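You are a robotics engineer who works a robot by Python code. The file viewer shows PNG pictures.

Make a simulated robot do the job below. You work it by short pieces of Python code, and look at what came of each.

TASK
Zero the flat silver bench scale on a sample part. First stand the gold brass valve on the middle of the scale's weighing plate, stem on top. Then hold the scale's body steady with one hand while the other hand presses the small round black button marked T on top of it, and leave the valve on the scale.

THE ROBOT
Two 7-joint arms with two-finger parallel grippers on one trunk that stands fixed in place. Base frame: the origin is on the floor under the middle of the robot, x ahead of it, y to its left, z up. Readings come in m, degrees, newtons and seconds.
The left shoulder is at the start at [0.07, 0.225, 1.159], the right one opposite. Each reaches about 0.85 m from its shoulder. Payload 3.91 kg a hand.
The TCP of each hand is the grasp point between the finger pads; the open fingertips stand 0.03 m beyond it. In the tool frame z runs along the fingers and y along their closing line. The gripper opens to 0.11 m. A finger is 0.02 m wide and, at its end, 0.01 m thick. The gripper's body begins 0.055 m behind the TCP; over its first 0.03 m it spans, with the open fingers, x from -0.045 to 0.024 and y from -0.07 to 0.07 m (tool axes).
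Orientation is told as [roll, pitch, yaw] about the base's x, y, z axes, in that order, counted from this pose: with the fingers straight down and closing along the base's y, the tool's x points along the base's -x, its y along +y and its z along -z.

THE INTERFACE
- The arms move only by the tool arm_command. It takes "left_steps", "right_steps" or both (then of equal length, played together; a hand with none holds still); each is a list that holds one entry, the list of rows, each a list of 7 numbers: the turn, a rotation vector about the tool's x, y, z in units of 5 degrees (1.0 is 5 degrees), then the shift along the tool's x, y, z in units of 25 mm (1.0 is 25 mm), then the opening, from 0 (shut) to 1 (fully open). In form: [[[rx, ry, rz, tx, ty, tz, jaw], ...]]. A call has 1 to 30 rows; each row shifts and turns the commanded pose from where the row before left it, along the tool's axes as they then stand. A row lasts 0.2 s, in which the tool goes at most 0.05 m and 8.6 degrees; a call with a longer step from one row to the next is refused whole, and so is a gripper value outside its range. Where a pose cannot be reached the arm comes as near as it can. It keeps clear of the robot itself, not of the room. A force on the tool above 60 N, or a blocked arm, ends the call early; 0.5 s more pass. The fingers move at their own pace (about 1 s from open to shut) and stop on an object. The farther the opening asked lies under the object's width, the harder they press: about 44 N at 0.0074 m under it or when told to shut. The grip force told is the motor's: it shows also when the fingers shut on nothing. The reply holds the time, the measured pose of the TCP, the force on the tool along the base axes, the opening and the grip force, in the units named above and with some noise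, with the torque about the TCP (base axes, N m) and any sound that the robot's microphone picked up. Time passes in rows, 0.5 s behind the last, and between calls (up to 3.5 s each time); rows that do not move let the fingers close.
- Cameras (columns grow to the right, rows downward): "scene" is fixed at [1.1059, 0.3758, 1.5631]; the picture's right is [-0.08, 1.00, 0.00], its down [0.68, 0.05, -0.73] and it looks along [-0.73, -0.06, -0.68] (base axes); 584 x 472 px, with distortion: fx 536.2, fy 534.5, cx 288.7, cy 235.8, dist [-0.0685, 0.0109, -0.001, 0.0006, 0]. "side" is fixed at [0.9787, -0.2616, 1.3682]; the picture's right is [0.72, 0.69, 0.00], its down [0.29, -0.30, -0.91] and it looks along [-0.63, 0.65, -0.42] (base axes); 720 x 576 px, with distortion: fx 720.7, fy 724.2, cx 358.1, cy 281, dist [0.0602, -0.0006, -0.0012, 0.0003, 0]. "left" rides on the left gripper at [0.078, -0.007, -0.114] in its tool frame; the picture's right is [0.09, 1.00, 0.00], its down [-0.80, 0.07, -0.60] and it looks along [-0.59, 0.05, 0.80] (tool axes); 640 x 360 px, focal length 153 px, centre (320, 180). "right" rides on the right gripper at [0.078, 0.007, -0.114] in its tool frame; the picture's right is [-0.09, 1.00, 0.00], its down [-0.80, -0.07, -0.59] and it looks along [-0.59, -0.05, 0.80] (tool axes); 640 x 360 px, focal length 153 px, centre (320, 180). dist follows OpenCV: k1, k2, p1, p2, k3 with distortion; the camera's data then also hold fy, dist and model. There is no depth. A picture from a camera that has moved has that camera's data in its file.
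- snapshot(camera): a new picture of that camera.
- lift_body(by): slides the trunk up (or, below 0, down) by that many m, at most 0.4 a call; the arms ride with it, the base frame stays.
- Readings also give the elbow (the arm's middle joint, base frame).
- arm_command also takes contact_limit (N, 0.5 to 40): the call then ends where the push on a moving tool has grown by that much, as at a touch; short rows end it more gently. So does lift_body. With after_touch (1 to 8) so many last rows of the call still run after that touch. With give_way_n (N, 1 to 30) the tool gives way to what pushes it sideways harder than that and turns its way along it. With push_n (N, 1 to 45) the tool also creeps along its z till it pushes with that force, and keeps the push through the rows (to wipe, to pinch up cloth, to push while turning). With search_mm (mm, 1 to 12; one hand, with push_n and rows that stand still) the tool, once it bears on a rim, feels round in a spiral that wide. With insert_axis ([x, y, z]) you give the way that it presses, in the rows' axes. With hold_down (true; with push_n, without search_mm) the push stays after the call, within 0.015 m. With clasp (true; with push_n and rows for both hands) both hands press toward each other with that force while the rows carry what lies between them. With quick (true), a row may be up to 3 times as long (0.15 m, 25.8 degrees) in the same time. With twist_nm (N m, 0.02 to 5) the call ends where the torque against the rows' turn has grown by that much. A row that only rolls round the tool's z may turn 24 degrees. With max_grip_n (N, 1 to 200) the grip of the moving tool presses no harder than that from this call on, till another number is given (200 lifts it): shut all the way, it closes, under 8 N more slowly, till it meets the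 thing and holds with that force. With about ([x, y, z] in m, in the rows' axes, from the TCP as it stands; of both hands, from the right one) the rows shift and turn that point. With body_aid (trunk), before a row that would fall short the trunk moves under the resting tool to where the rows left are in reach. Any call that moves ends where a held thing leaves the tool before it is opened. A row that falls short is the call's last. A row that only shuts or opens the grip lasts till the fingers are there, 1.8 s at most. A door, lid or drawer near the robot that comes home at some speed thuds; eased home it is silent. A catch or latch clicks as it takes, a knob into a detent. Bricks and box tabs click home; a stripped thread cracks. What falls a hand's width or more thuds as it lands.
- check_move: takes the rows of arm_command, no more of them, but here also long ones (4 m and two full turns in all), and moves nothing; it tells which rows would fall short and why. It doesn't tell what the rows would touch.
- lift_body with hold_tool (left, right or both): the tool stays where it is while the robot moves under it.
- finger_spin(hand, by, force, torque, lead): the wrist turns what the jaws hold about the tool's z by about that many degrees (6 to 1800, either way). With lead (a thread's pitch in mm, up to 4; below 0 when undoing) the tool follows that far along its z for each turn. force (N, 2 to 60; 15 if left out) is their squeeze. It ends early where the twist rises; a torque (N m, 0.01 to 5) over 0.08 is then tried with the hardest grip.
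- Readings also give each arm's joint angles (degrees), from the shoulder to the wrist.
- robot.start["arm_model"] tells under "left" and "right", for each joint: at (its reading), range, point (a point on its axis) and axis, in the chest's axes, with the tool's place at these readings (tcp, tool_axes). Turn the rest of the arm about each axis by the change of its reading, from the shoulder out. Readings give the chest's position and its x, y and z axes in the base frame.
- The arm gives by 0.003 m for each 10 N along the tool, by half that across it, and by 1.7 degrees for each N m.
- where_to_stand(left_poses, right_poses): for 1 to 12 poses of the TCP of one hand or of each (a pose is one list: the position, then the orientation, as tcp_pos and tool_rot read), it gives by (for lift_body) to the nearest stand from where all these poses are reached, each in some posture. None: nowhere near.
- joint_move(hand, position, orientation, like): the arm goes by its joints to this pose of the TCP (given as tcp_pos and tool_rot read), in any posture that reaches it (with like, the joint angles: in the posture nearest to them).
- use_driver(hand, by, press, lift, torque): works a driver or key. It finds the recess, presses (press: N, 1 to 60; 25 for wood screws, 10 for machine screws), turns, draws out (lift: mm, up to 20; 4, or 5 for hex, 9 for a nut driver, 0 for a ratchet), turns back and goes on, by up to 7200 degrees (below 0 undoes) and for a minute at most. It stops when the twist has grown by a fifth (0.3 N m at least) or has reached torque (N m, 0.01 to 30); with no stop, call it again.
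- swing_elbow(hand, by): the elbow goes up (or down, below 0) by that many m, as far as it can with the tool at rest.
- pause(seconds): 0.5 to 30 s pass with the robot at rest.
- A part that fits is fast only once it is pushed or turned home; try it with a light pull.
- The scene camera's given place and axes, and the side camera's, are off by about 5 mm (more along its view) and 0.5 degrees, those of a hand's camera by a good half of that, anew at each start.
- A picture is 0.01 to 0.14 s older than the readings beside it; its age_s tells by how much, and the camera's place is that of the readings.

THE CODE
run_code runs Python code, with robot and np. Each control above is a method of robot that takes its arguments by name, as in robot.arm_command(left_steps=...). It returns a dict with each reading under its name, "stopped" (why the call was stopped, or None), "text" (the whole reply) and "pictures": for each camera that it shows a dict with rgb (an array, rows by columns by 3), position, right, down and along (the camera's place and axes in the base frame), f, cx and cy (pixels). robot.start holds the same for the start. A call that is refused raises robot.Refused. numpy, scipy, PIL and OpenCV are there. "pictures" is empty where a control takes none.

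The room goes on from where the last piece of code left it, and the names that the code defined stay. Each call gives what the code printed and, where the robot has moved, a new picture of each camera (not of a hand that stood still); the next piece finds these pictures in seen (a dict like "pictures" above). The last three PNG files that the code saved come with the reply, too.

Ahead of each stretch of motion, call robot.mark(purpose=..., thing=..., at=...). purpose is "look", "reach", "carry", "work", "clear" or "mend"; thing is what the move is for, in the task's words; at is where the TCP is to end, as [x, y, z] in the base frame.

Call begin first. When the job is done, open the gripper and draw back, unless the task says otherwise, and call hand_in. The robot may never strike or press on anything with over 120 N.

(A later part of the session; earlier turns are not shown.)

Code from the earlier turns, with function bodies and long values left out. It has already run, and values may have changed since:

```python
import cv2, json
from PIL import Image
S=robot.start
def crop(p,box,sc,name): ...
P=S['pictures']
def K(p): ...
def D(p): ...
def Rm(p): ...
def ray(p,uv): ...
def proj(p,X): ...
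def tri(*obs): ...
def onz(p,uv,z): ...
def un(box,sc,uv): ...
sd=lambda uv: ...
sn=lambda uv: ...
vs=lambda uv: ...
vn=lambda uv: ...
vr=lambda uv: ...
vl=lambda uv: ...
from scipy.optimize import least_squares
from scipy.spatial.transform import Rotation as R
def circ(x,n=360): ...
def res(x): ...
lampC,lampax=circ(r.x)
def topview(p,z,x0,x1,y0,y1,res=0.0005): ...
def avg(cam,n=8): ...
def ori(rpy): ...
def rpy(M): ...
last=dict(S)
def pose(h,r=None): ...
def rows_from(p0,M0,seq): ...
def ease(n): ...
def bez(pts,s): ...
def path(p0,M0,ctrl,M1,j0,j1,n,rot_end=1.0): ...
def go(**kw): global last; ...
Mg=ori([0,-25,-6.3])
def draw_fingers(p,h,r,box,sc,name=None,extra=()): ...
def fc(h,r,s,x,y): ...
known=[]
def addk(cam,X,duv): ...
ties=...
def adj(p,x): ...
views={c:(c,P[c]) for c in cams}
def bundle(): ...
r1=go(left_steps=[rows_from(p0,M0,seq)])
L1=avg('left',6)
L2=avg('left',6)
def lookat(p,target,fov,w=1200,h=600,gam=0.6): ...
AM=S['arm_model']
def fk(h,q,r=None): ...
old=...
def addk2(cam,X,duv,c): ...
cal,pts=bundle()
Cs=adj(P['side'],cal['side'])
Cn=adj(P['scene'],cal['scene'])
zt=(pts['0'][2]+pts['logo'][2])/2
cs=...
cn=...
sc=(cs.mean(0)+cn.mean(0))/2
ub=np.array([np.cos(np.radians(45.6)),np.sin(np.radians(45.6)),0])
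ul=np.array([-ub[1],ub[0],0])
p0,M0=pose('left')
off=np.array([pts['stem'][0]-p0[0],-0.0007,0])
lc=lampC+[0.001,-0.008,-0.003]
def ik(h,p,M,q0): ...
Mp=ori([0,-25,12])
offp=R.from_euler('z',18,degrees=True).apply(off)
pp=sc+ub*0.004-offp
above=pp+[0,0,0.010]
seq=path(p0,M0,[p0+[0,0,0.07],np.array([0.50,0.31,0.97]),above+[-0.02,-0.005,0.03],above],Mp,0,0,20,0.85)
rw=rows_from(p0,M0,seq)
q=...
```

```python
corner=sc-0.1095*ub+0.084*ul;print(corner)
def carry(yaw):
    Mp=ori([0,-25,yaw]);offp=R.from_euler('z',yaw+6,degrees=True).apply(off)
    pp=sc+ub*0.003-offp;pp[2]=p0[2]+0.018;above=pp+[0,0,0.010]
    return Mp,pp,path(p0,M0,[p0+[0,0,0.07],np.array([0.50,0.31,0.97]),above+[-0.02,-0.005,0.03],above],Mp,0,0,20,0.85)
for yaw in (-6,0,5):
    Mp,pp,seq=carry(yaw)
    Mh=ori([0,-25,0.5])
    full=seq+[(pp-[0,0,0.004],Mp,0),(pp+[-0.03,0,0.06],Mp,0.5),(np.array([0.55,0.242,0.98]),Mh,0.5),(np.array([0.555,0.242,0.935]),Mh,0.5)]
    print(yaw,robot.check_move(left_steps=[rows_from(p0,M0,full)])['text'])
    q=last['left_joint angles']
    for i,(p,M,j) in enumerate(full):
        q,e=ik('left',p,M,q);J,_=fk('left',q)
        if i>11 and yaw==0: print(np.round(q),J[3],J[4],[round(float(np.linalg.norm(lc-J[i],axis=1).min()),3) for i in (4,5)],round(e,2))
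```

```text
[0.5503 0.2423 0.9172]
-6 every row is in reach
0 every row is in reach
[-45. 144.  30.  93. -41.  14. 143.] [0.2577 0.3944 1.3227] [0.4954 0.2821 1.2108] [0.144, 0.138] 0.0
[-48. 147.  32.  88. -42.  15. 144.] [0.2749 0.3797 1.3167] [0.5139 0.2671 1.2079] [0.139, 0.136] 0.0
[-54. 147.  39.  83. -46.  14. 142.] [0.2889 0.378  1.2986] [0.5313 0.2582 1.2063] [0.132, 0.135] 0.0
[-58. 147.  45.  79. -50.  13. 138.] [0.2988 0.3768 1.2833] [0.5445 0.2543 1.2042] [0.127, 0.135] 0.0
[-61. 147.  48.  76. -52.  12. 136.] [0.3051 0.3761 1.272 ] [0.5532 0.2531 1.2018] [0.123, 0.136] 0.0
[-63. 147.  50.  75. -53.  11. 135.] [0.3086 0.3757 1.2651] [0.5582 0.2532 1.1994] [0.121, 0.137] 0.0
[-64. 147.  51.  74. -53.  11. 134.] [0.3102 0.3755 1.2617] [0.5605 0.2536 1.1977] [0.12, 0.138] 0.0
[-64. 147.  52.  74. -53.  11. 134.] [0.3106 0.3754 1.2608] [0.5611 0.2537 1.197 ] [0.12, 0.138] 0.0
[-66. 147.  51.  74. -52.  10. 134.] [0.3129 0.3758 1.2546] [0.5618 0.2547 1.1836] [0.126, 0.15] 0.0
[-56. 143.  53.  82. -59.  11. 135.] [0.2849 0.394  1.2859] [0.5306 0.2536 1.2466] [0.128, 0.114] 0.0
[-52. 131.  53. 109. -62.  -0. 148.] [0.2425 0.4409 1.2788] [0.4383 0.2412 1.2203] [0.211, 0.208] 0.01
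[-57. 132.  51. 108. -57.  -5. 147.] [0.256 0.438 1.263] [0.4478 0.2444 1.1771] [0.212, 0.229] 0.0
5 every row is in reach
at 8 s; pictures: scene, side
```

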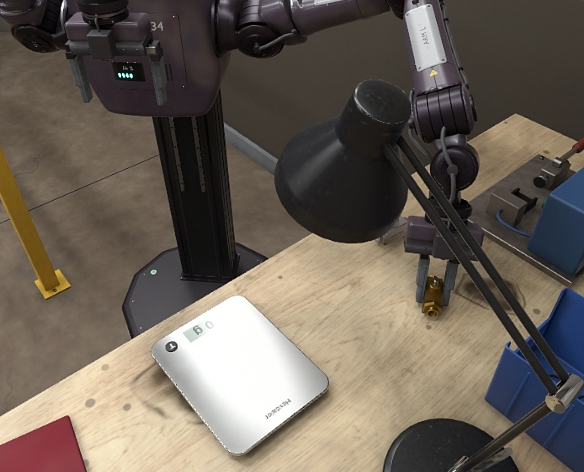

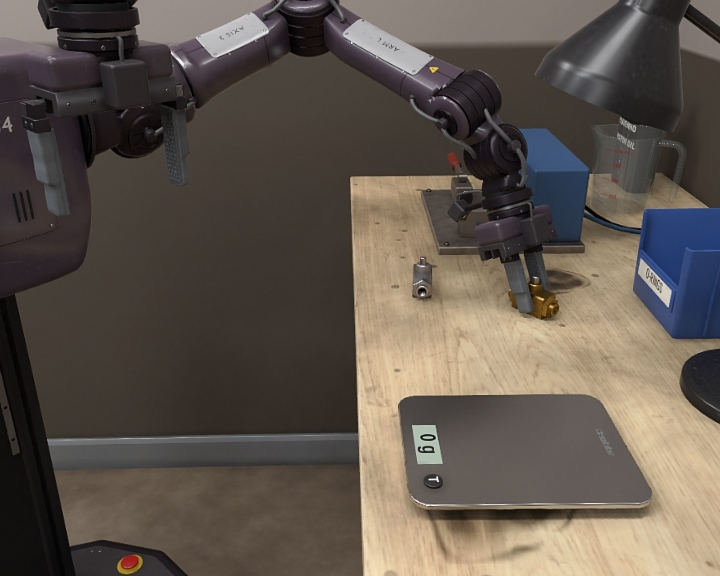

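```python
p0,M0=pose('left')
Mp,pp,seq=carry(-3)
robot.mark(purpose='carry',thing='gold brass valve',at=pp.tolist())
r3=go(left_steps=[rows_from(p0,M0,seq)]);print(pp)
```

```text
clock: 11.9
left_tcp_pos: [0.6808, 0.2649, 0.9632]
left_tool_rot: [0.1, -24.9, -3.2]
left_contact_force: [-0.4, 0.9, -4.1]
left_wrist_torque: [-0.02, 0.04, 0.06]
left_finger_gap: 0.0278
left_finger_force: 35.0
left_joint angles: [-62.5, 146.5, 49.7, 75.4, -51.6, 11.9, 132.2]
left_elbow: [0.302, 0.3788, 1.2689]
right_tcp_pos: [0.3738, 0.0499, 1.1812]
right_tool_rot: [0.0, 0.2, 0.0]
right_contact_force: [0.8, -0.3, 0.2]
right_wrist_torque: [0.0, -0.02, -0.01]
right_finger_gap: 0.1098
right_finger_force: 0.1
right_joint angles: [147.9, 3.0, -102.0, 89.4, -83.8, 57.7, 173.2]
right_elbow: [0.2362, -0.2217, 1.41]
left joints allow a turn about the tool's z of: [300.0, -40.0]
trunk travel left (down, up): [-0.654, 0.286]
chest position: [0.0052, 0.0029, 1.1609]
chest axes: [[1.0, 0.0, -0.0049], [0.0, 1.0, -0.0016], [0.0049, 0.0016, 1.0]]
[0.6813 0.2642 0.9521]
at 12 s; pictures: scene, left, side
```

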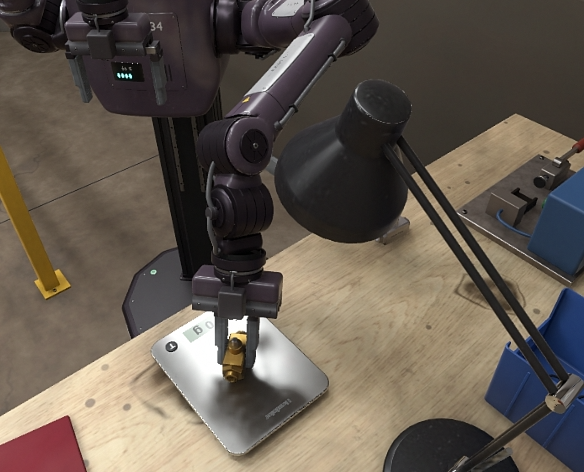

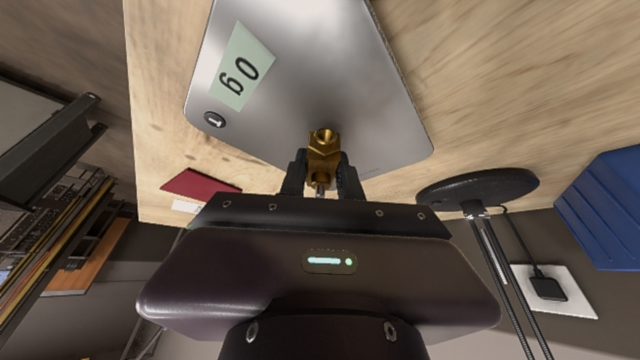

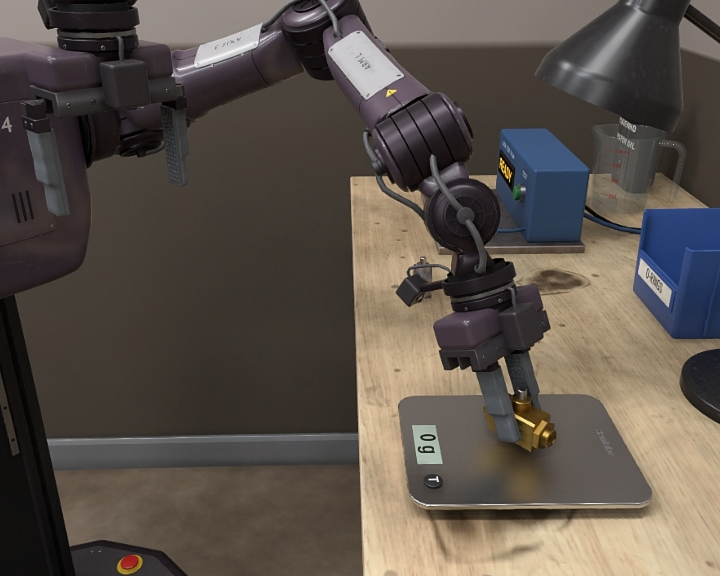

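```python
L3=avg('left',4);P3=dict(seen)
p0,M0=pose('left')
dz=[0.003,0.003,0.002,0.001,0.001,0.001,0.001,0.001,0.001,0.001,0.001]
rw=[[0,0,0,*map(float,M0.T@np.array([0,0,-d])/0.025),0] for d in dz]
r4=go(left_steps=[rw],contact_limit=3)
crop(L3,(170,0,450,200),4,'a.png')
```

```text
clock: 14.2
left_tcp_pos: [0.6803, 0.2616, 0.9514]
left_tool_rot: [0.1, -25.0, -3.1]
left_contact_force: [0.4, -0.1, -2.8]
left_wrist_torque: [-0.03, -0.06, -0.01]
left_finger_gap: 0.0278
left_finger_force: 35.0
left_joint angles: [-63.5, 146.4, 49.5, 75.8, -50.5, 10.9, 132.6]
left_elbow: [0.3078, 0.3777, 1.2628]
right_tcp_pos: [0.3737, 0.0501, 1.181]
right_tool_rot: [0.0, 0.2, 0.0]
right_contact_force: [0.0, 0.9, -0.2]
right_wrist_torque: [-0.02, 0.02, 0.02]
right_finger_gap: 0.1098
right_finger_force: 0.0
right_joint angles: [147.9, 2.9, -102.0, 89.3, -83.8, 57.7, 173.1]
right_elbow: [0.2362, -0.2217, 1.41]
left joints allow a turn about the tool's z of: [300.0, -40.0]
trunk travel left (down, up): [-0.655, 0.285]
chest position: [0.0048, 0.0029, 1.1609]
chest axes: [[1.0, 0.0, -0.0046], [0.0, 1.0, -0.0015], [0.0046, 0.0015, 1.0]]
stopped in row 9 (left hand): the force on the tool changed by as much as was asked; the commanded pose now lies on the row's line, as far along as the tool got
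at 14 s; pictures: scene, left, side, a.png
```

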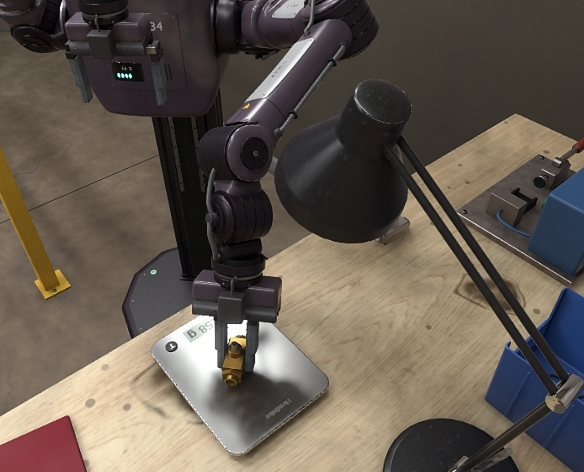

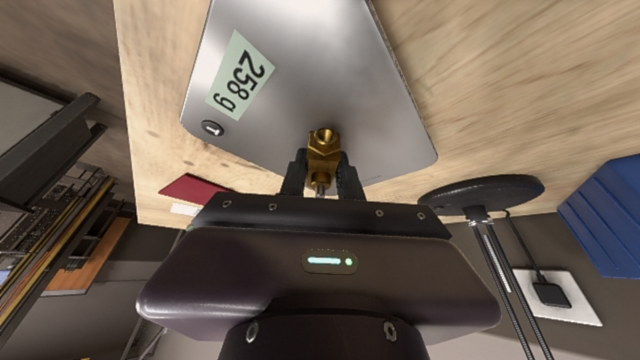

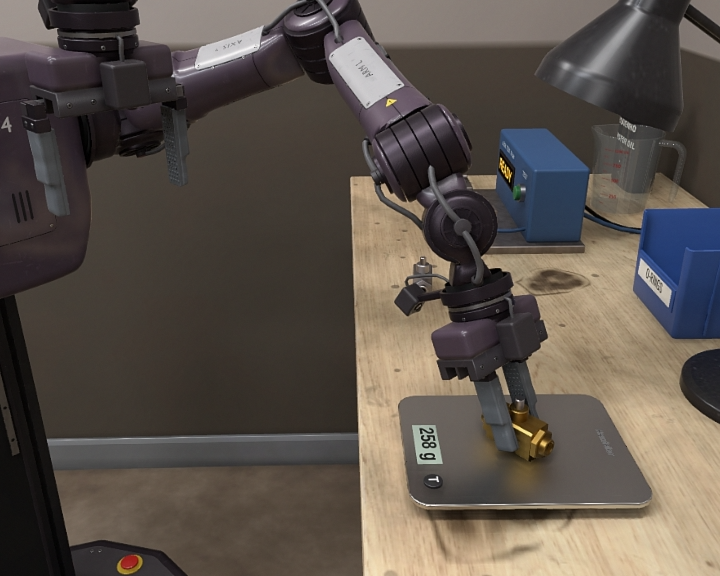

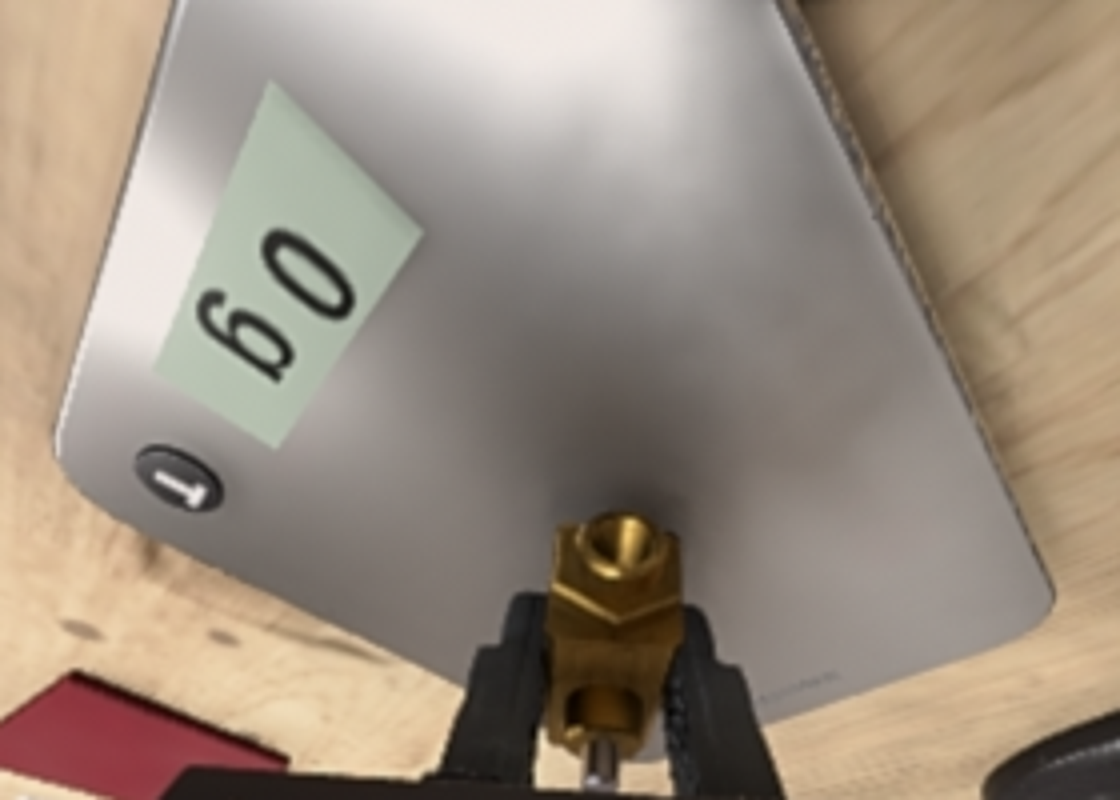

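```python
robot.mark(purpose='clear',thing='gold brass valve',at=[0.64,0.26,1.0])
r5=go(left_steps=[[[0,0,0,0,0,0,0.62]]])
L5=avg('left',4)
views['L3']=('left',L3)
ties['T'].append(('L3',un((170,0),4,(178,483))))
ties['0'].append(('L3',un((170,0),4,(308,277))))
ties['g'].append(('L3',un((170,0),4,(250,337))))
ties['d1']=[('side',sd((128,220))[1]),('L3',un((170,0),4,(269,79)))]
ties['d2']=[('side',sd((222,220))[1]),('L3',un((170,0),4,(424,233)))]
ties['d3']=[('side',sd((252,375))[1]),('L3',un((170,0),4,(276,449))),('scene',sn((278,314))[1])]
ties['d4']=[('side',sd((150,376))[1]),('L3',un((170,0),4,(152,371))),('scene',sn((238,262))[1])]
cal,pts=bundle()
a=draw_fingers(adj(r5['pictures']['side'],cal['side']),'left',r5,(470,385,570,475),6) if 'side' in r5['pictures'] else None
b=draw_fingers(adj(r5['pictures']['scene'],cal['scene']),'left',r5,(185,310,285,400),6)
Image.fromarray(np.hstack([a,b]) if a is not None else b).save('a.png')
```

```text
clock: 15.2
left_tcp_pos: [0.6809, 0.2638, 0.9511]
left_tool_rot: [-0.1, -24.9, -3.1]
left_contact_force: [0.0, -1.3, 0.1]
left_mean force: [-0.11, 0.02, -0.58]
left_wrist_torque: [-0.01, -0.01, -0.01]
left_finger_gap: 0.068
left_finger_force: 0.1
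left_joint angles: [-63.6, 146.4, 49.5, 75.5, -50.4, 11.1, 132.4]
left_elbow: [0.3078, 0.3777, 1.2628]
right_tcp_pos: [0.3734, 0.0498, 1.1812]
right_tool_rot: [0.0, 0.2, 0.0]
right_contact_force: [0.8, -0.1, 0.6]
right_mean force: [0.1, -0.11, -0.03]
right_wrist_torque: [0.0, 0.02, -0.02]
right_finger_gap: 0.1098
right_finger_force: 0.1
right_joint angles: [147.9, 2.9, -102.1, 89.3, -83.8, 57.7, 173.1]
right_elbow: [0.2362, -0.2217, 1.41]
left joints allow a turn about the tool's z of: [300.0, -40.0]
trunk travel left (down, up): [-0.655, 0.285]
chest position: [0.0048, 0.0021, 1.1597]
chest axes: [[1.0, 0.0, -0.0043], [0.0, 1.0, -0.0014], [0.0043, 0.0014, 1.0]]
cost 19.711146907134598 max 1.5853433995848718
[[ 0.302   0.1559 -0.106  -0.4591  0.3376  0.3894]
 [ 0.1674  0.4971  0.2153 -2.851   0.5556  1.8168]
 [ 0.0884 -0.0225 -0.2256  1.1089  1.1826 -0.7206]
 [ 0.1646 -0.1545 -0.0244  1.9865  0.2722  4.0225]]
T [0.6643 0.1626 0.9196]
0 [0.62   0.2098 0.9173]
g [0.631  0.1944 0.9172]
logo [0.7492 0.3263 0.9166]
stem [0.5324 0.5505 0.9526]
spot [0.5831 0.5422 0.8992]
port [0.5697 0.5461 0.916 ]
stem2 [0.3792 0.4947 0.951 ]
d1 [0.5952 0.2144 0.9176]
d2 [0.6126 0.2317 0.9173]
d3 [0.6552 0.1887 0.9176]
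d4 [0.638  0.1719 0.9177]
Traceback (most recent call last):
  File "code17", line 15, in <module>
    b=draw_fingers(adj(r5['pictures']['scene'],cal['scene']),'left',r5,(185,310,285,400),6)
                       ~~~~~~~~~~~~~~^^^^^^^^^
KeyError: 'scene'
at 15 s; pictures: scene, left, side
```

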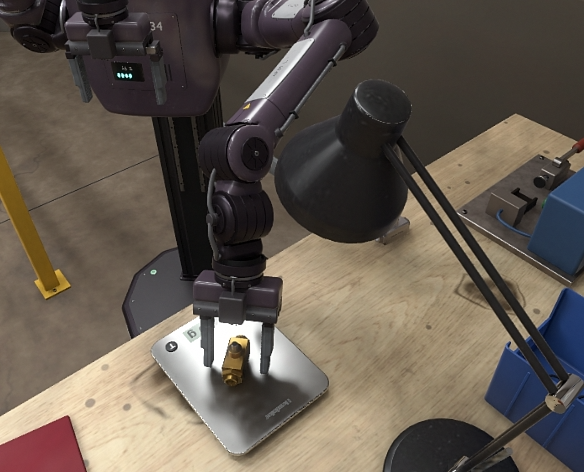

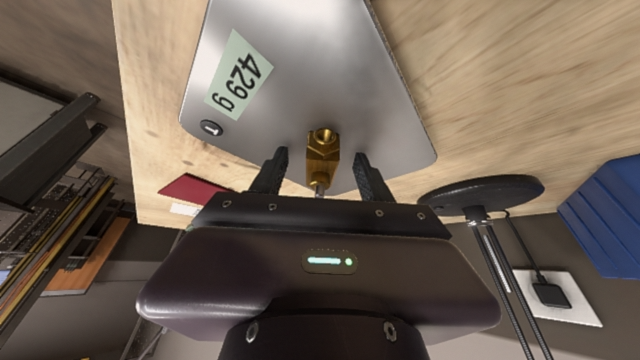

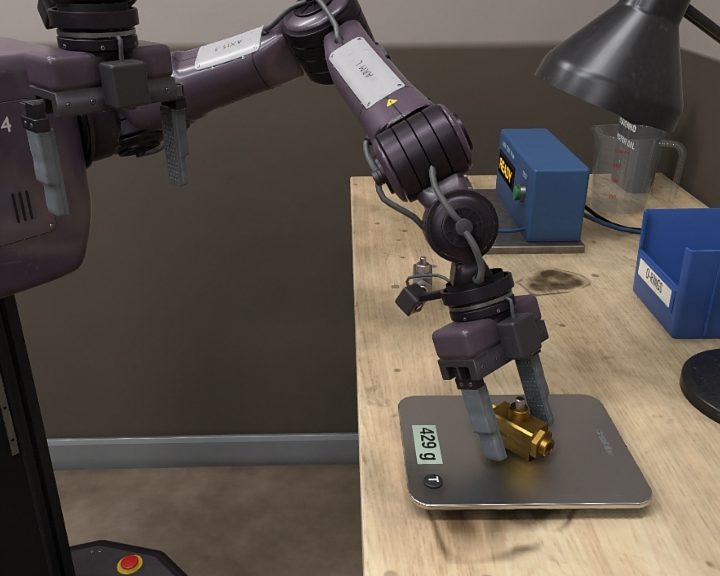

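```python
from scipy.spatial import cKDTree
def boxpts(x,y,z,s=0.008):
    g=[np.linspace(a,b,max(2,int((b-a)/s)+1)) for a,b in (x,y,z)]
    G=np.stack(np.meshgrid(*g,indexing='ij'),-1);m=np.zeros(G.shape[:3],bool)
    m[[0,-1]]=1;m[:,[0,-1]]=1;m[:,:,[0,-1]]=1;return G[m]
def hand(gap):
    g=gap/2
    return np.vstack([boxpts((-.01,.01),(g,g+.016),(-.055,.03)),boxpts((-.01,.01),(-g-.016,-g),(-.055,.03)),
     boxpts((-.026,.026),(-.07,.07),(-.085,-.055)),boxpts((-.047,-.02),(-.02,.02),(-.105,-.06)),boxpts((-.032,.032),(-.065,.065),(-.115,-.085)),
     boxpts((-.04,.04),(-.04,.04),(-.16,-.115)),boxpts((-.05,.05),(-.05,.05),(-.24,-.16)),boxpts((.04,.105),(-.03,.03),(-.15,-.10))])
def place(H,p,M): return H@M.T+p
btn=pts['T'].copy()
def holdpose(pitch,gap):
    M=ori([0,-pitch,0.4]);zc=0.9035+0.03*np.cos(np.radians(pitch))+0.01*np.sin(np.radians(pitch))
    # finger front edge at slab height 0.912 touches sides
    s=(zc+0.01*np.sin(np.radians(pitch))-0.912)/np.cos(np.radians(pitch))
    c=corner+np.array([gap/2,0,0]);c[2]=0.912
    return c-M@np.array([-0.01,0,s]),M
def presspose(tilt,yaw,spin):
    M=ori([0,-tilt,yaw])@R.from_euler('z',spin,degrees=True).as_matrix()
    cs=np.array([[x,y,.03] for x in(-.009,.009) for y in(-.008,.008)]);z=(cs@M.T)[:,2];w=np.exp(-(z-z.min())/0.001);c=(cs*w[:,None]).sum(0)/w.sum()
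    return btn-M@c,M
for pitch in (10,15,20,25):
    ph,Mh=holdpose(pitch,0.05);Tt=cKDTree(place(hand(0.05),ph,Mh));print('pitch',pitch,ph)
    for tilt,yaw in ((35,35),(35,50),(38,60)):
        print('  ',tilt,yaw,[(s,round(float(Tt.query(place(hand(0),*presspose(tilt,yaw,s)))[0].min()),3)) for s in (-90,-45,0,45,90)])
pr,Mr=pose('right')
for tilt,yaw in ((33,35),(36,45),(38,55),(42,60)):
  for s in (-90,-45,0,45):
    p,M=presspose(tilt,yaw,s)
    seq=path(pr,Mr,[p+[-0.06,-0.08,0.10],p+[0,0,0.02]],M,1,0,16)+[(p-[0,0,0.005],M,0)]
    print(tilt,yaw,s,robot.check_move(right_steps=[rows_from(pr,Mr,seq)])['text'][:220])
```

```text
pitch 10 [0.5611 0.2422 0.9348]
   35 35 [(-90, 0.011), (-45, 0.003), (0, 0.002), (45, 0.002), (90, 0.001)]
   35 50 [(-90, 0.026), (-45, 0.019), (0, 0.005), (45, 0.011), (90, 0.002)]
   38 60 [(-90, 0.035), (-45, 0.034), (0, 0.011), (45, 0.015), (90, 0.007)]
pitch 15 [0.5587 0.2421 0.9351]
   35 35 [(-90, 0.016), (-45, 0.001), (0, 0.003), (45, 0.003), (90, 0.002)]
   35 50 [(-90, 0.032), (-45, 0.02), (0, 0.009), (45, 0.021), (90, 0.001)]
   38 60 [(-90, 0.04), (-45, 0.038), (0, 0.017), (45, 0.024), (90, 0.007)]
pitch 20 [0.5562 0.2421 0.9351]
   35 35 [(-90, 0.021), (-45, 0.002), (0, 0.002), (45, 0.004), (90, 0.002)]
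   35 50 [(-90, 0.037), (-45, 0.022), (0, 0.015), (45, 0.031), (90, 0.002)]
   38 60 [(-90, 0.046), (-45, 0.04), (0, 0.024), (45, 0.032), (90, 0.006)]
pitch 25 [0.5536 0.2421 0.9349]
   35 35 [(-90, 0.028), (-45, 0.008), (0, 0.008), (45, 0.003), (90, 0.001)]
   35 50 [(-90, 0.044), (-45, 0.025), (0, 0.021), (45, 0.031), (90, 0.004)]
   38 60 [(-90, 0.053), (-45, 0.043), (0, 0.03), (45, 0.041), (90, 0.011)]
33 35 -90 every row is in reach
33 35 -45 every row is in reach
33 35 0 every row is in reach
33 35 45 every row is in reach
36 45 -90 every row is in reach
36 45 -45 every row is in reach
36 45 0 every row is in reach
36 45 45 every row is in reach
38 55 -90 every row is in reach
38 55 -45 every row is in reach
38 55 0 every row is in reach
38 55 45 every row is in reach
42 60 -90 every row is in reach
42 60 -45 every row is in reach
42 60 0 every row is in reach
42 60 45 every row is in reach
at 15 s; pictures: scene, side
```

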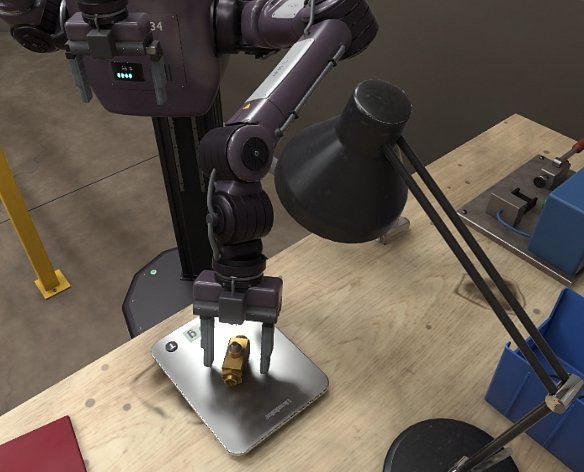

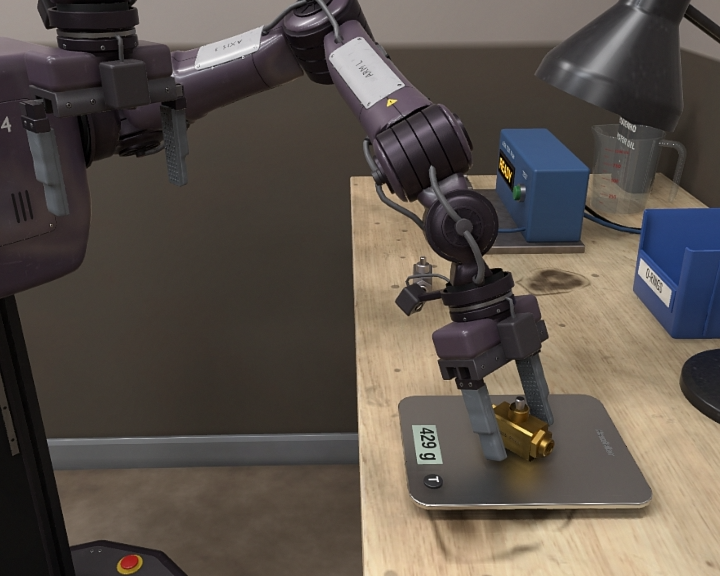

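```python
C3=adj(L3,cal['left']);l3=lambda uv:onz(C3,un((170,0),4,uv),0.916)
f1,f2=l3((168,5)),l3((58,410));e1,e2=l3((790,5)),l3((1045,560))
def inter(a,b,c,d):
    t=np.linalg.solve(np.array([(b-a)[:2],(c-d)[:2]]).T,(c-a)[:2]);return a+t[0]*(b-a)
print(f1,f2,e1,e2,'corner',inter(f1,f2,e1,e2),corner)
ph,Mh=holdpose(18,0.05);ph[2]+=0.0005;print(ph)
pl,Ml=pose('left');pr,Mr=pose('right')
pb,Mb=presspose(38,62,-15);hov=pb+[0,0,0.02];print(pb,rpy(Mb))
N=22
sl_=path(pl,Ml,[pl+[-0.025,0.001,0.04],ph+[-0.006,0,0.07],ph],Mh,0.62,0.72,16);sl_+=[sl_[-1]]*(N-16)
sr_=path(pr,Mr,[np.array([0.50,0.0,1.15]),hov+[-0.025,-0.05,0.07],hov],Mb,1,0,N,0.85)
rl=rows_from(pl,Ml,sl_);rr=rows_from(pr,Mr,sr_)
for r_ in (rl,rr): print(np.linalg.norm(np.array(r_)[:,3:6],axis=1).max()*25,np.linalg.norm(np.array(r_)[:,:3],axis=1).max()*5)
print(robot.check_move(left_steps=[rl+[[0]*6+[.72]]],right_steps=[rows_from(pr,Mr,sr_+[(pb-[0,0,.006],Mb,0)])])['text'])
ql,qr=last['left_joint angles'],last['right_joint angles']
for (a,A_,ja),(b,B_,jb) in zip(sl_,sr_):
    HL=place(hand(ja*.11),a,A_);HR=place(hand(jb*.11),b,B_)
    d=HL-sc;ds=np.linalg.norm(np.maximum(np.c_[np.abs(d@ub)-.11,np.abs(d@ul)-.084,d[:,2]],0),axis=1).min()
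    ql,_=ik('left',a,A_,ql);qr,e=ik('right',b,B_,qr);JL,_=fk('left',ql);JR,_=fk('right',qr)
    print(a,round(ds,4),round(cKDTree(HL).query(HR)[0].min(),3),round(np.linalg.norm(JL[4]-JR[4]),3),np.round(qr),round(e,1),round(HR[:,2].min(),3))
```

```text
[0.5891 0.2035 0.916 ] [0.6489 0.1442 0.916 ] [0.5865 0.2843 0.916 ] [0.6807 0.3798 0.916 ] corner [0.5475 0.2447 0.916 ] [0.5503 0.2423 0.9172]
[0.5572 0.2421 0.9356]
[0.6633 0.1515 0.9497] [-11.4317 -36.4901  80.7797]
17.325851275877323 0.7562821262628143
30.655783305508834 7.084860808883402
every row is in reach
[0.6802 0.2638 0.9522] 0.0035 0.179 0.39 [ 148.    2. -103.   88.  -84.   58.  172.] 0.0 1.151
[0.6777 0.2638 0.9556] 0.0068 0.175 0.386 [ 147.    3. -103.   89.  -83.   57.  171.] 0.0 1.149
[0.673  0.2636 0.9606] 0.0119 0.169 0.378 [ 147.    4. -104.   89.  -81.   55.  169.] 0.0 1.145
[0.6654 0.2629 0.9668] 0.0181 0.16 0.367 [ 146.    5. -105.   89.  -79.   53.  166.] 0.0 1.14
[0.6545 0.2615 0.9733] 0.0245 0.147 0.352 [ 145.    6. -106.   90.  -77.   50.  163.] 0.0 1.134
[0.6406 0.2593 0.9791] 0.0303 0.13 0.335 [ 144.    7. -108.   90.  -74.   47.  159.] 0.0 1.125
[0.6244 0.2565 0.9832] 0.0343 0.113 0.317 [ 142.    8. -110.   89.  -70.   44.  155.] 0.0 1.115
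[0.6074 0.2533 0.9846] 0.0358 0.102 0.299 [ 140.    8. -111.   89.  -66.   40.  150.] 0.0 1.103
[0.5914 0.2501 0.9829] 0.0341 0.095 0.284 [ 138.    8. -113.   88.  -61.   37.  145.] 0.0 1.089
[0.5777 0.2472 0.978 ] 0.0295 0.083 0.273 [ 135.    8. -115.   86.  -56.   33.  139.] 0.0 1.074
[0.5675 0.245  0.9704] 0.0251 0.071 0.265 [ 132.    7. -118.   84.  -50.   30.  133.] 0.0 1.058
[0.5611 0.2434 0.9611] 0.0196 0.061 0.26 [ 129.    6. -120.   81.  -45.   28.  126.] 0.0 1.041
[0.558  0.2426 0.9516] 0.0124 0.057 0.258 [ 126.    5. -121.   78.  -39.   27.  120.] 0.0 1.023
[0.557  0.2422 0.9433] 0.0094 0.058 0.256 [ 122.    4. -123.   74.  -34.   26.  114.] 0.0 1.006
[0.5571 0.2421 0.9376] 0.0095 0.049 0.256 [ 119.    2. -125.   70.  -29.   26.  109.] 0.0 0.99
[0.5572 0.2421 0.9356] 0.0095 0.043 0.256 [ 116.    1. -126.   67.  -25.   27.  104.] 0.0 0.977
[0.5572 0.2421 0.9356] 0.0095 0.039 0.253 [ 113.   -1. -127.   63.  -23.   27.  102.] 0.0 0.965
[0.5572 0.2421 0.9356] 0.0095 0.033 0.247 [ 112.   -3. -128.   59.  -22.   28.  101.] 0.0 0.955
[0.5572 0.2421 0.9356] 0.0095 0.029 0.243 [ 110.   -5. -128.   57.  -22.   28.  101.] 0.0 0.947
[0.5572 0.2421 0.9356] 0.0095 0.028 0.24 [ 109.   -6. -128.   55.  -22.   29.  101.] 0.0 0.942
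[0.5572 0.2421 0.9356] 0.0095 0.027 0.239 [ 108.   -7. -128.   54.  -22.   29.  101.] 0.0 0.939
[0.5572 0.2421 0.9356] 0.0095 0.027 0.238 [ 108.   -7. -129.   54.  -22.   29.  101.] 0.0 0.938
at 15 s; pictures: scene, side
```

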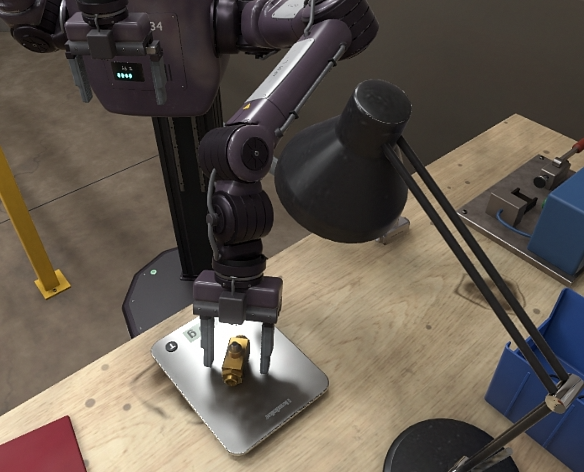

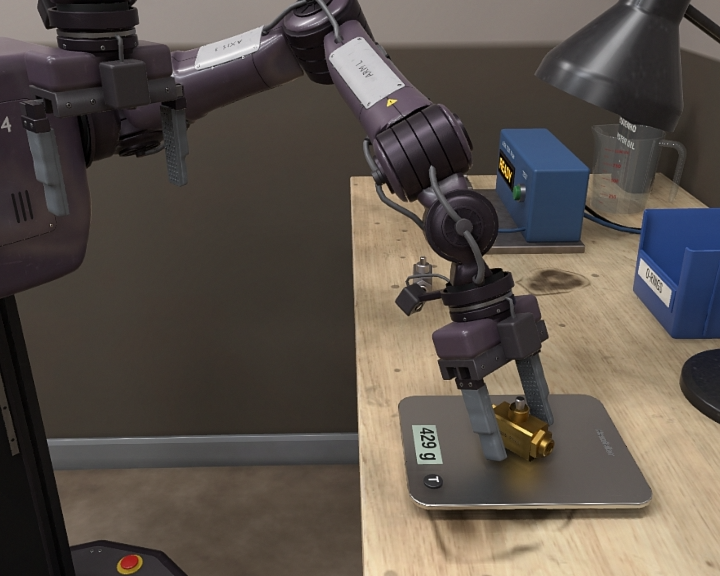

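```python
corner=np.array([0.549,0.2435,0.917])
ph,Mh=holdpose(18,0.05);ph[2]+=0.001
sl_=path(pl,Ml,[pl+[-0.025,0.001,0.04],ph+[-0.006,0,0.07],ph],Mh,0.62,0.72,17);sl_+=[sl_[-1]]*(N-17)
robot.mark(purpose='reach',thing="scale's body (left hand) and black button marked T (right hand)",at=ph.tolist())
r6=go(left_steps=[rows_from(pl,Ml,sl_)],right_steps=[rr]);print(ph,hov)
```

```text
clock: 20.8
left_tcp_pos: [0.5564, 0.2415, 0.9355]
left_tool_rot: [0.1, -18.5, 0.4]
left_contact_force: [-0.1, 0.0, -0.4]
left_wrist_torque: [-0.02, 0.01, 0.06]
left_finger_gap: 0.0778
left_finger_force: 0.2
left_joint angles: [-56.7, 135.3, 50.8, 103.6, -59.9, 3.4, 146.6]
left_elbow: [0.2647, 0.4246, 1.273]
right_tcp_pos: [0.6614, 0.1504, 0.972]
right_tool_rot: [-11.4, -36.3, 80.7]
right_contact_force: [-0.4, 0.5, 1.0]
right_wrist_torque: [0.02, 0.0, 0.0]
right_finger_gap: 0.0
right_finger_force: 34.0
right_joint angles: [108.8, -5.0, -126.4, 56.5, -23.6, 27.0, 99.6]
right_elbow: [0.3528, -0.1826, 1.2468]
left joints allow a turn about the tool's z of: [320.0, -30.0]
right joints allow a turn about the tool's z of: [160.0, -290.0]
trunk travel left (down, up): [-0.655, 0.285]
chest position: [0.0056, 0.0018, 1.1588]
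chest axes: [[1.0, 0.0, -0.0049], [0.0, 1.0, -0.0015], [0.0049, 0.0015, 1.0]]
[0.556  0.2434 0.9361] [0.6633 0.1515 0.9697]
at 21 s; pictures: scene, right, left, side
```

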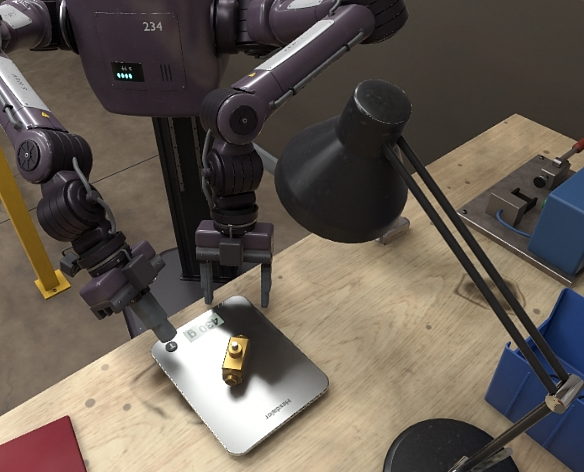

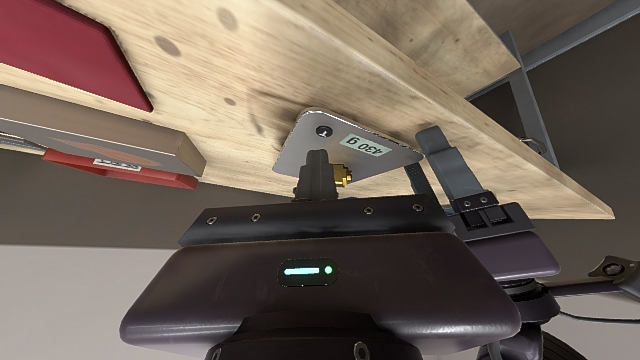

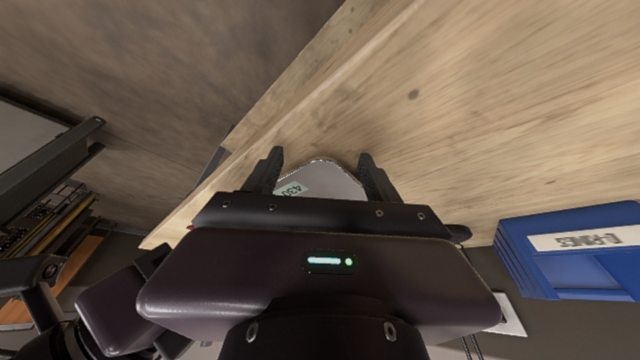

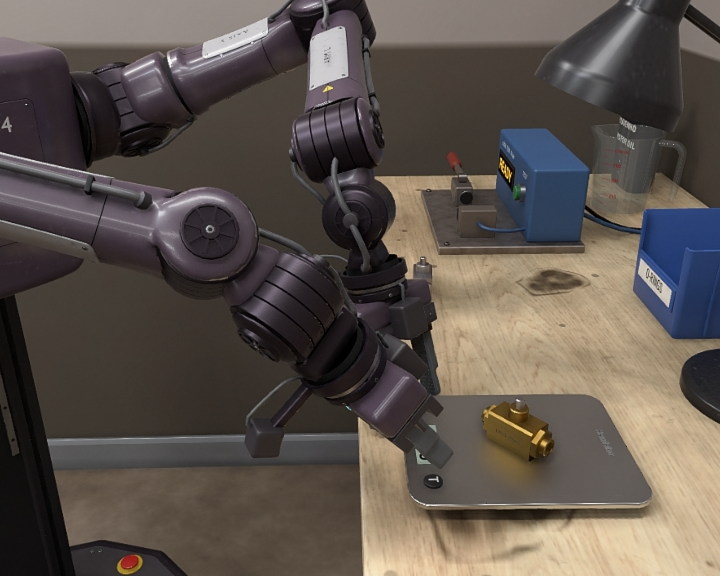

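```python
P6=dict(seen);L6=avg('left',4);R6=avg('right',4)
ex=[corner+ub*s for s in (0.02,0.035,0.05)]+[corner-ul*s for s in (0.02,0.035,0.05)]
draw_fingers(adj(L6,cal['left']),'left',r6,(250,130,400,210),8,'a.png',ex)
im=draw_fingers(adj(R6,cal['right']),'right',r6,(265,95,475,205),6,None,[btn]+ex);Image.fromarray(im).rotate(180).save('b.png')
a=draw_fingers(adj(P6['side'],cal['side']),'right',r6,(395,425,475,505),7,None,[btn])
b=draw_fingers(adj(P6['scene'],cal['scene']),'right',r6,(135,290,215,370),7,None,[btn])
Image.fromarray(np.hstack([a,b])).save('c.png')
print('valve',tri((adj(P6['side'],cal['side']),(520.5,401)),(adj(P6['scene'],cal['scene']),(235,343.5))),sc)
```

```text
valve (array([0.6876, 0.2634, 0.9674]), [0.0011, 0.0011]) [0.6869 0.2617 0.9172]
at 21 s; pictures: a.png, b.png, c.png
```

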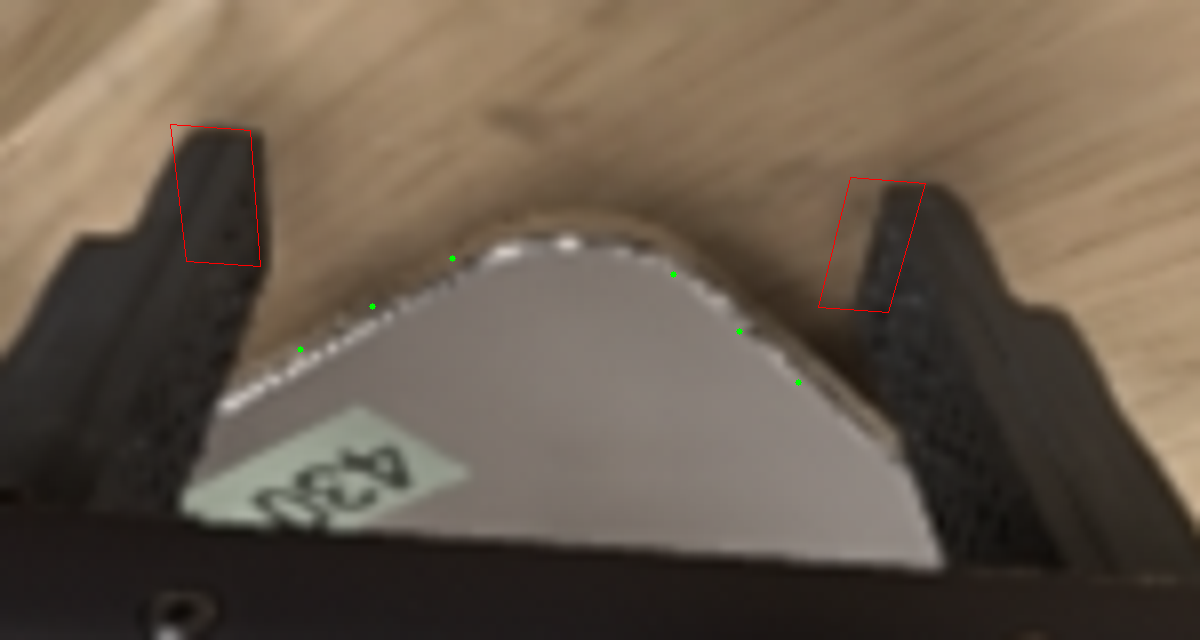

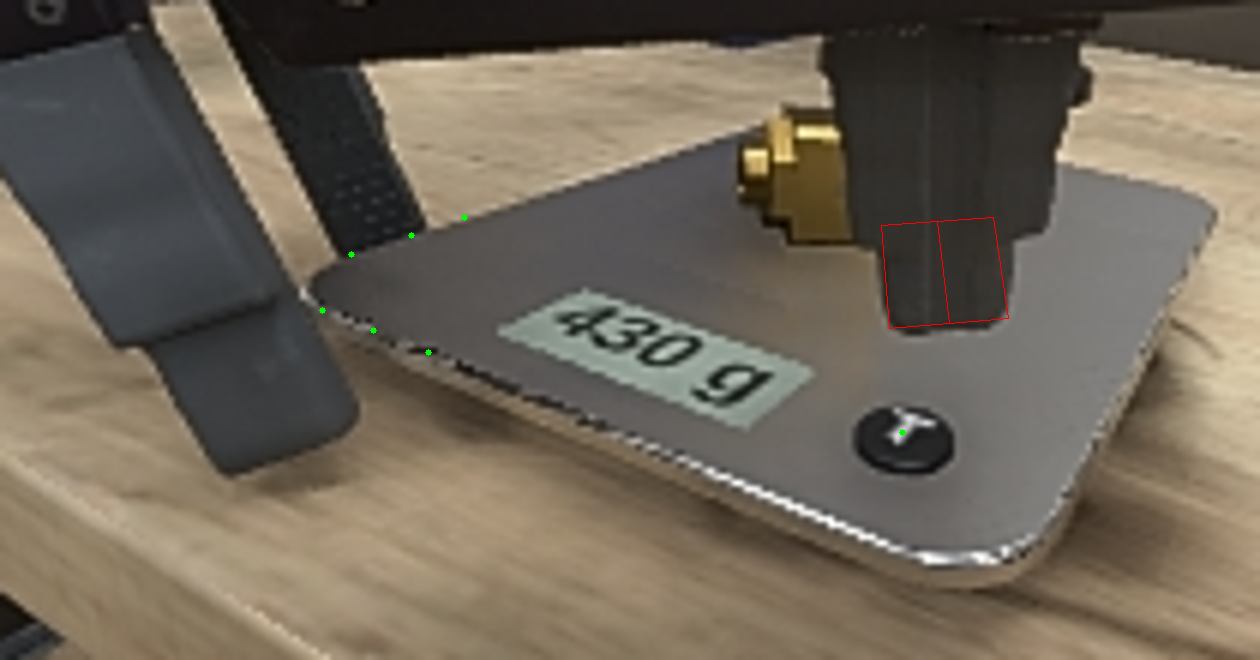

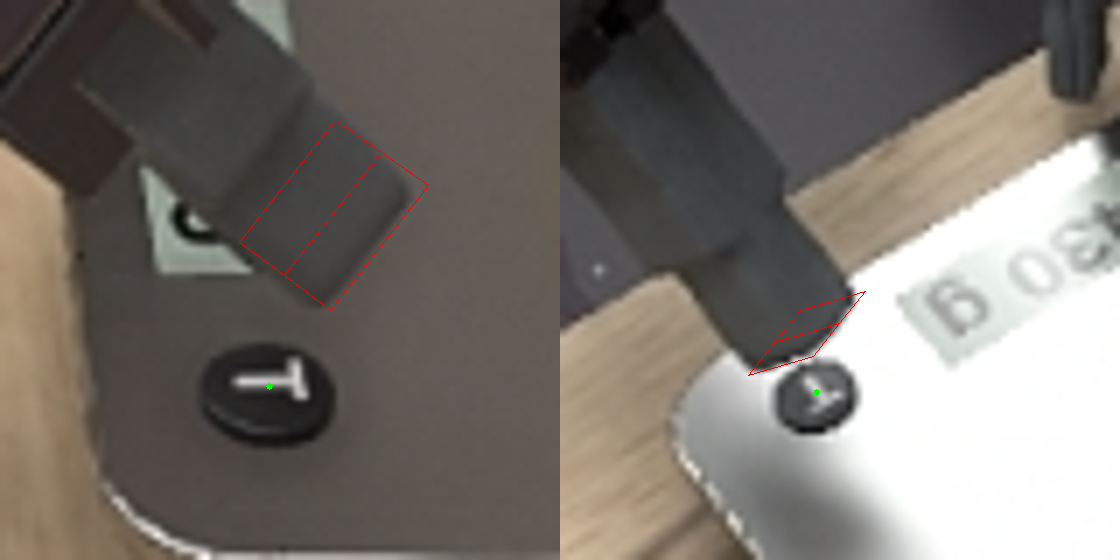

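```python
robot.mark(purpose='work',thing="scale's body",at=[0.5565,0.2425,0.935])
r7=go(left_steps=[[[0,0,0,0,0.04,0.02,0.6],[0,0,0,0,0,0,0.38],[0,0,0,0,0,0,0.38],[0,0,0,0,0,0,0.38]]],max_grip_n=7)
R7=avg('right',1);L7=avg('left',3)
Image.fromarray(draw_fingers(adj(R7,cal['right']),'right',r7,(265,95,475,205),6,None,[btn]+ex)).rotate(180).save('b.png')
draw_fingers(adj(L7,cal['left']),'left',r7,(250,130,400,210),8,'a.png',ex);
```

```text
clock: 24.4
left_tcp_pos: [0.5542, 0.243, 0.9362]
left_tool_rot: [-0.1, -17.7, 0.2]
left_contact_force: [-0.7, 0.7, -1.1]
left_mean force: [-4.41, -0.39, -1.34]
left_wrist_torque: [-0.02, 0.05, -0.03]
left_finger_gap: 0.0409
left_finger_force: 1.9
left_joint angles: [-56.8, 135.4, 50.6, 103.0, -60.0, 4.4, 146.1]
left_elbow: [0.2664, 0.4248, 1.2715]
right_tcp_pos: [0.6614, 0.1505, 0.9719]
right_tool_rot: [-11.4, -36.3, 80.7]
right_contact_force: [-0.3, -0.1, 0.0]
right_mean force: [0.26, 0.16, -0.05]
right_wrist_torque: [0.02, 0.02, -0.02]
right_finger_gap: 0.0
right_finger_force: 33.9
right_joint angles: [108.7, -5.1, -126.4, 56.4, -23.6, 27.1, 99.6]
right_elbow: [0.3528, -0.1826, 1.2468]
left joints allow a turn about the tool's z of: [320.0, -30.0]
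trunk travel left (down, up): [-0.655, 0.285]
chest position: [0.0054, 0.002, 1.1588]
chest axes: [[1.0, 0.0, -0.0046], [0.0, 1.0, -0.0017], [0.0046, 0.0017, 1.0]]
stopped in row 4 (left hand): the held thing left the tool; the commanded pose is now the measured one
at 24 s; pictures: scene, left, side, b.png, a.png
```

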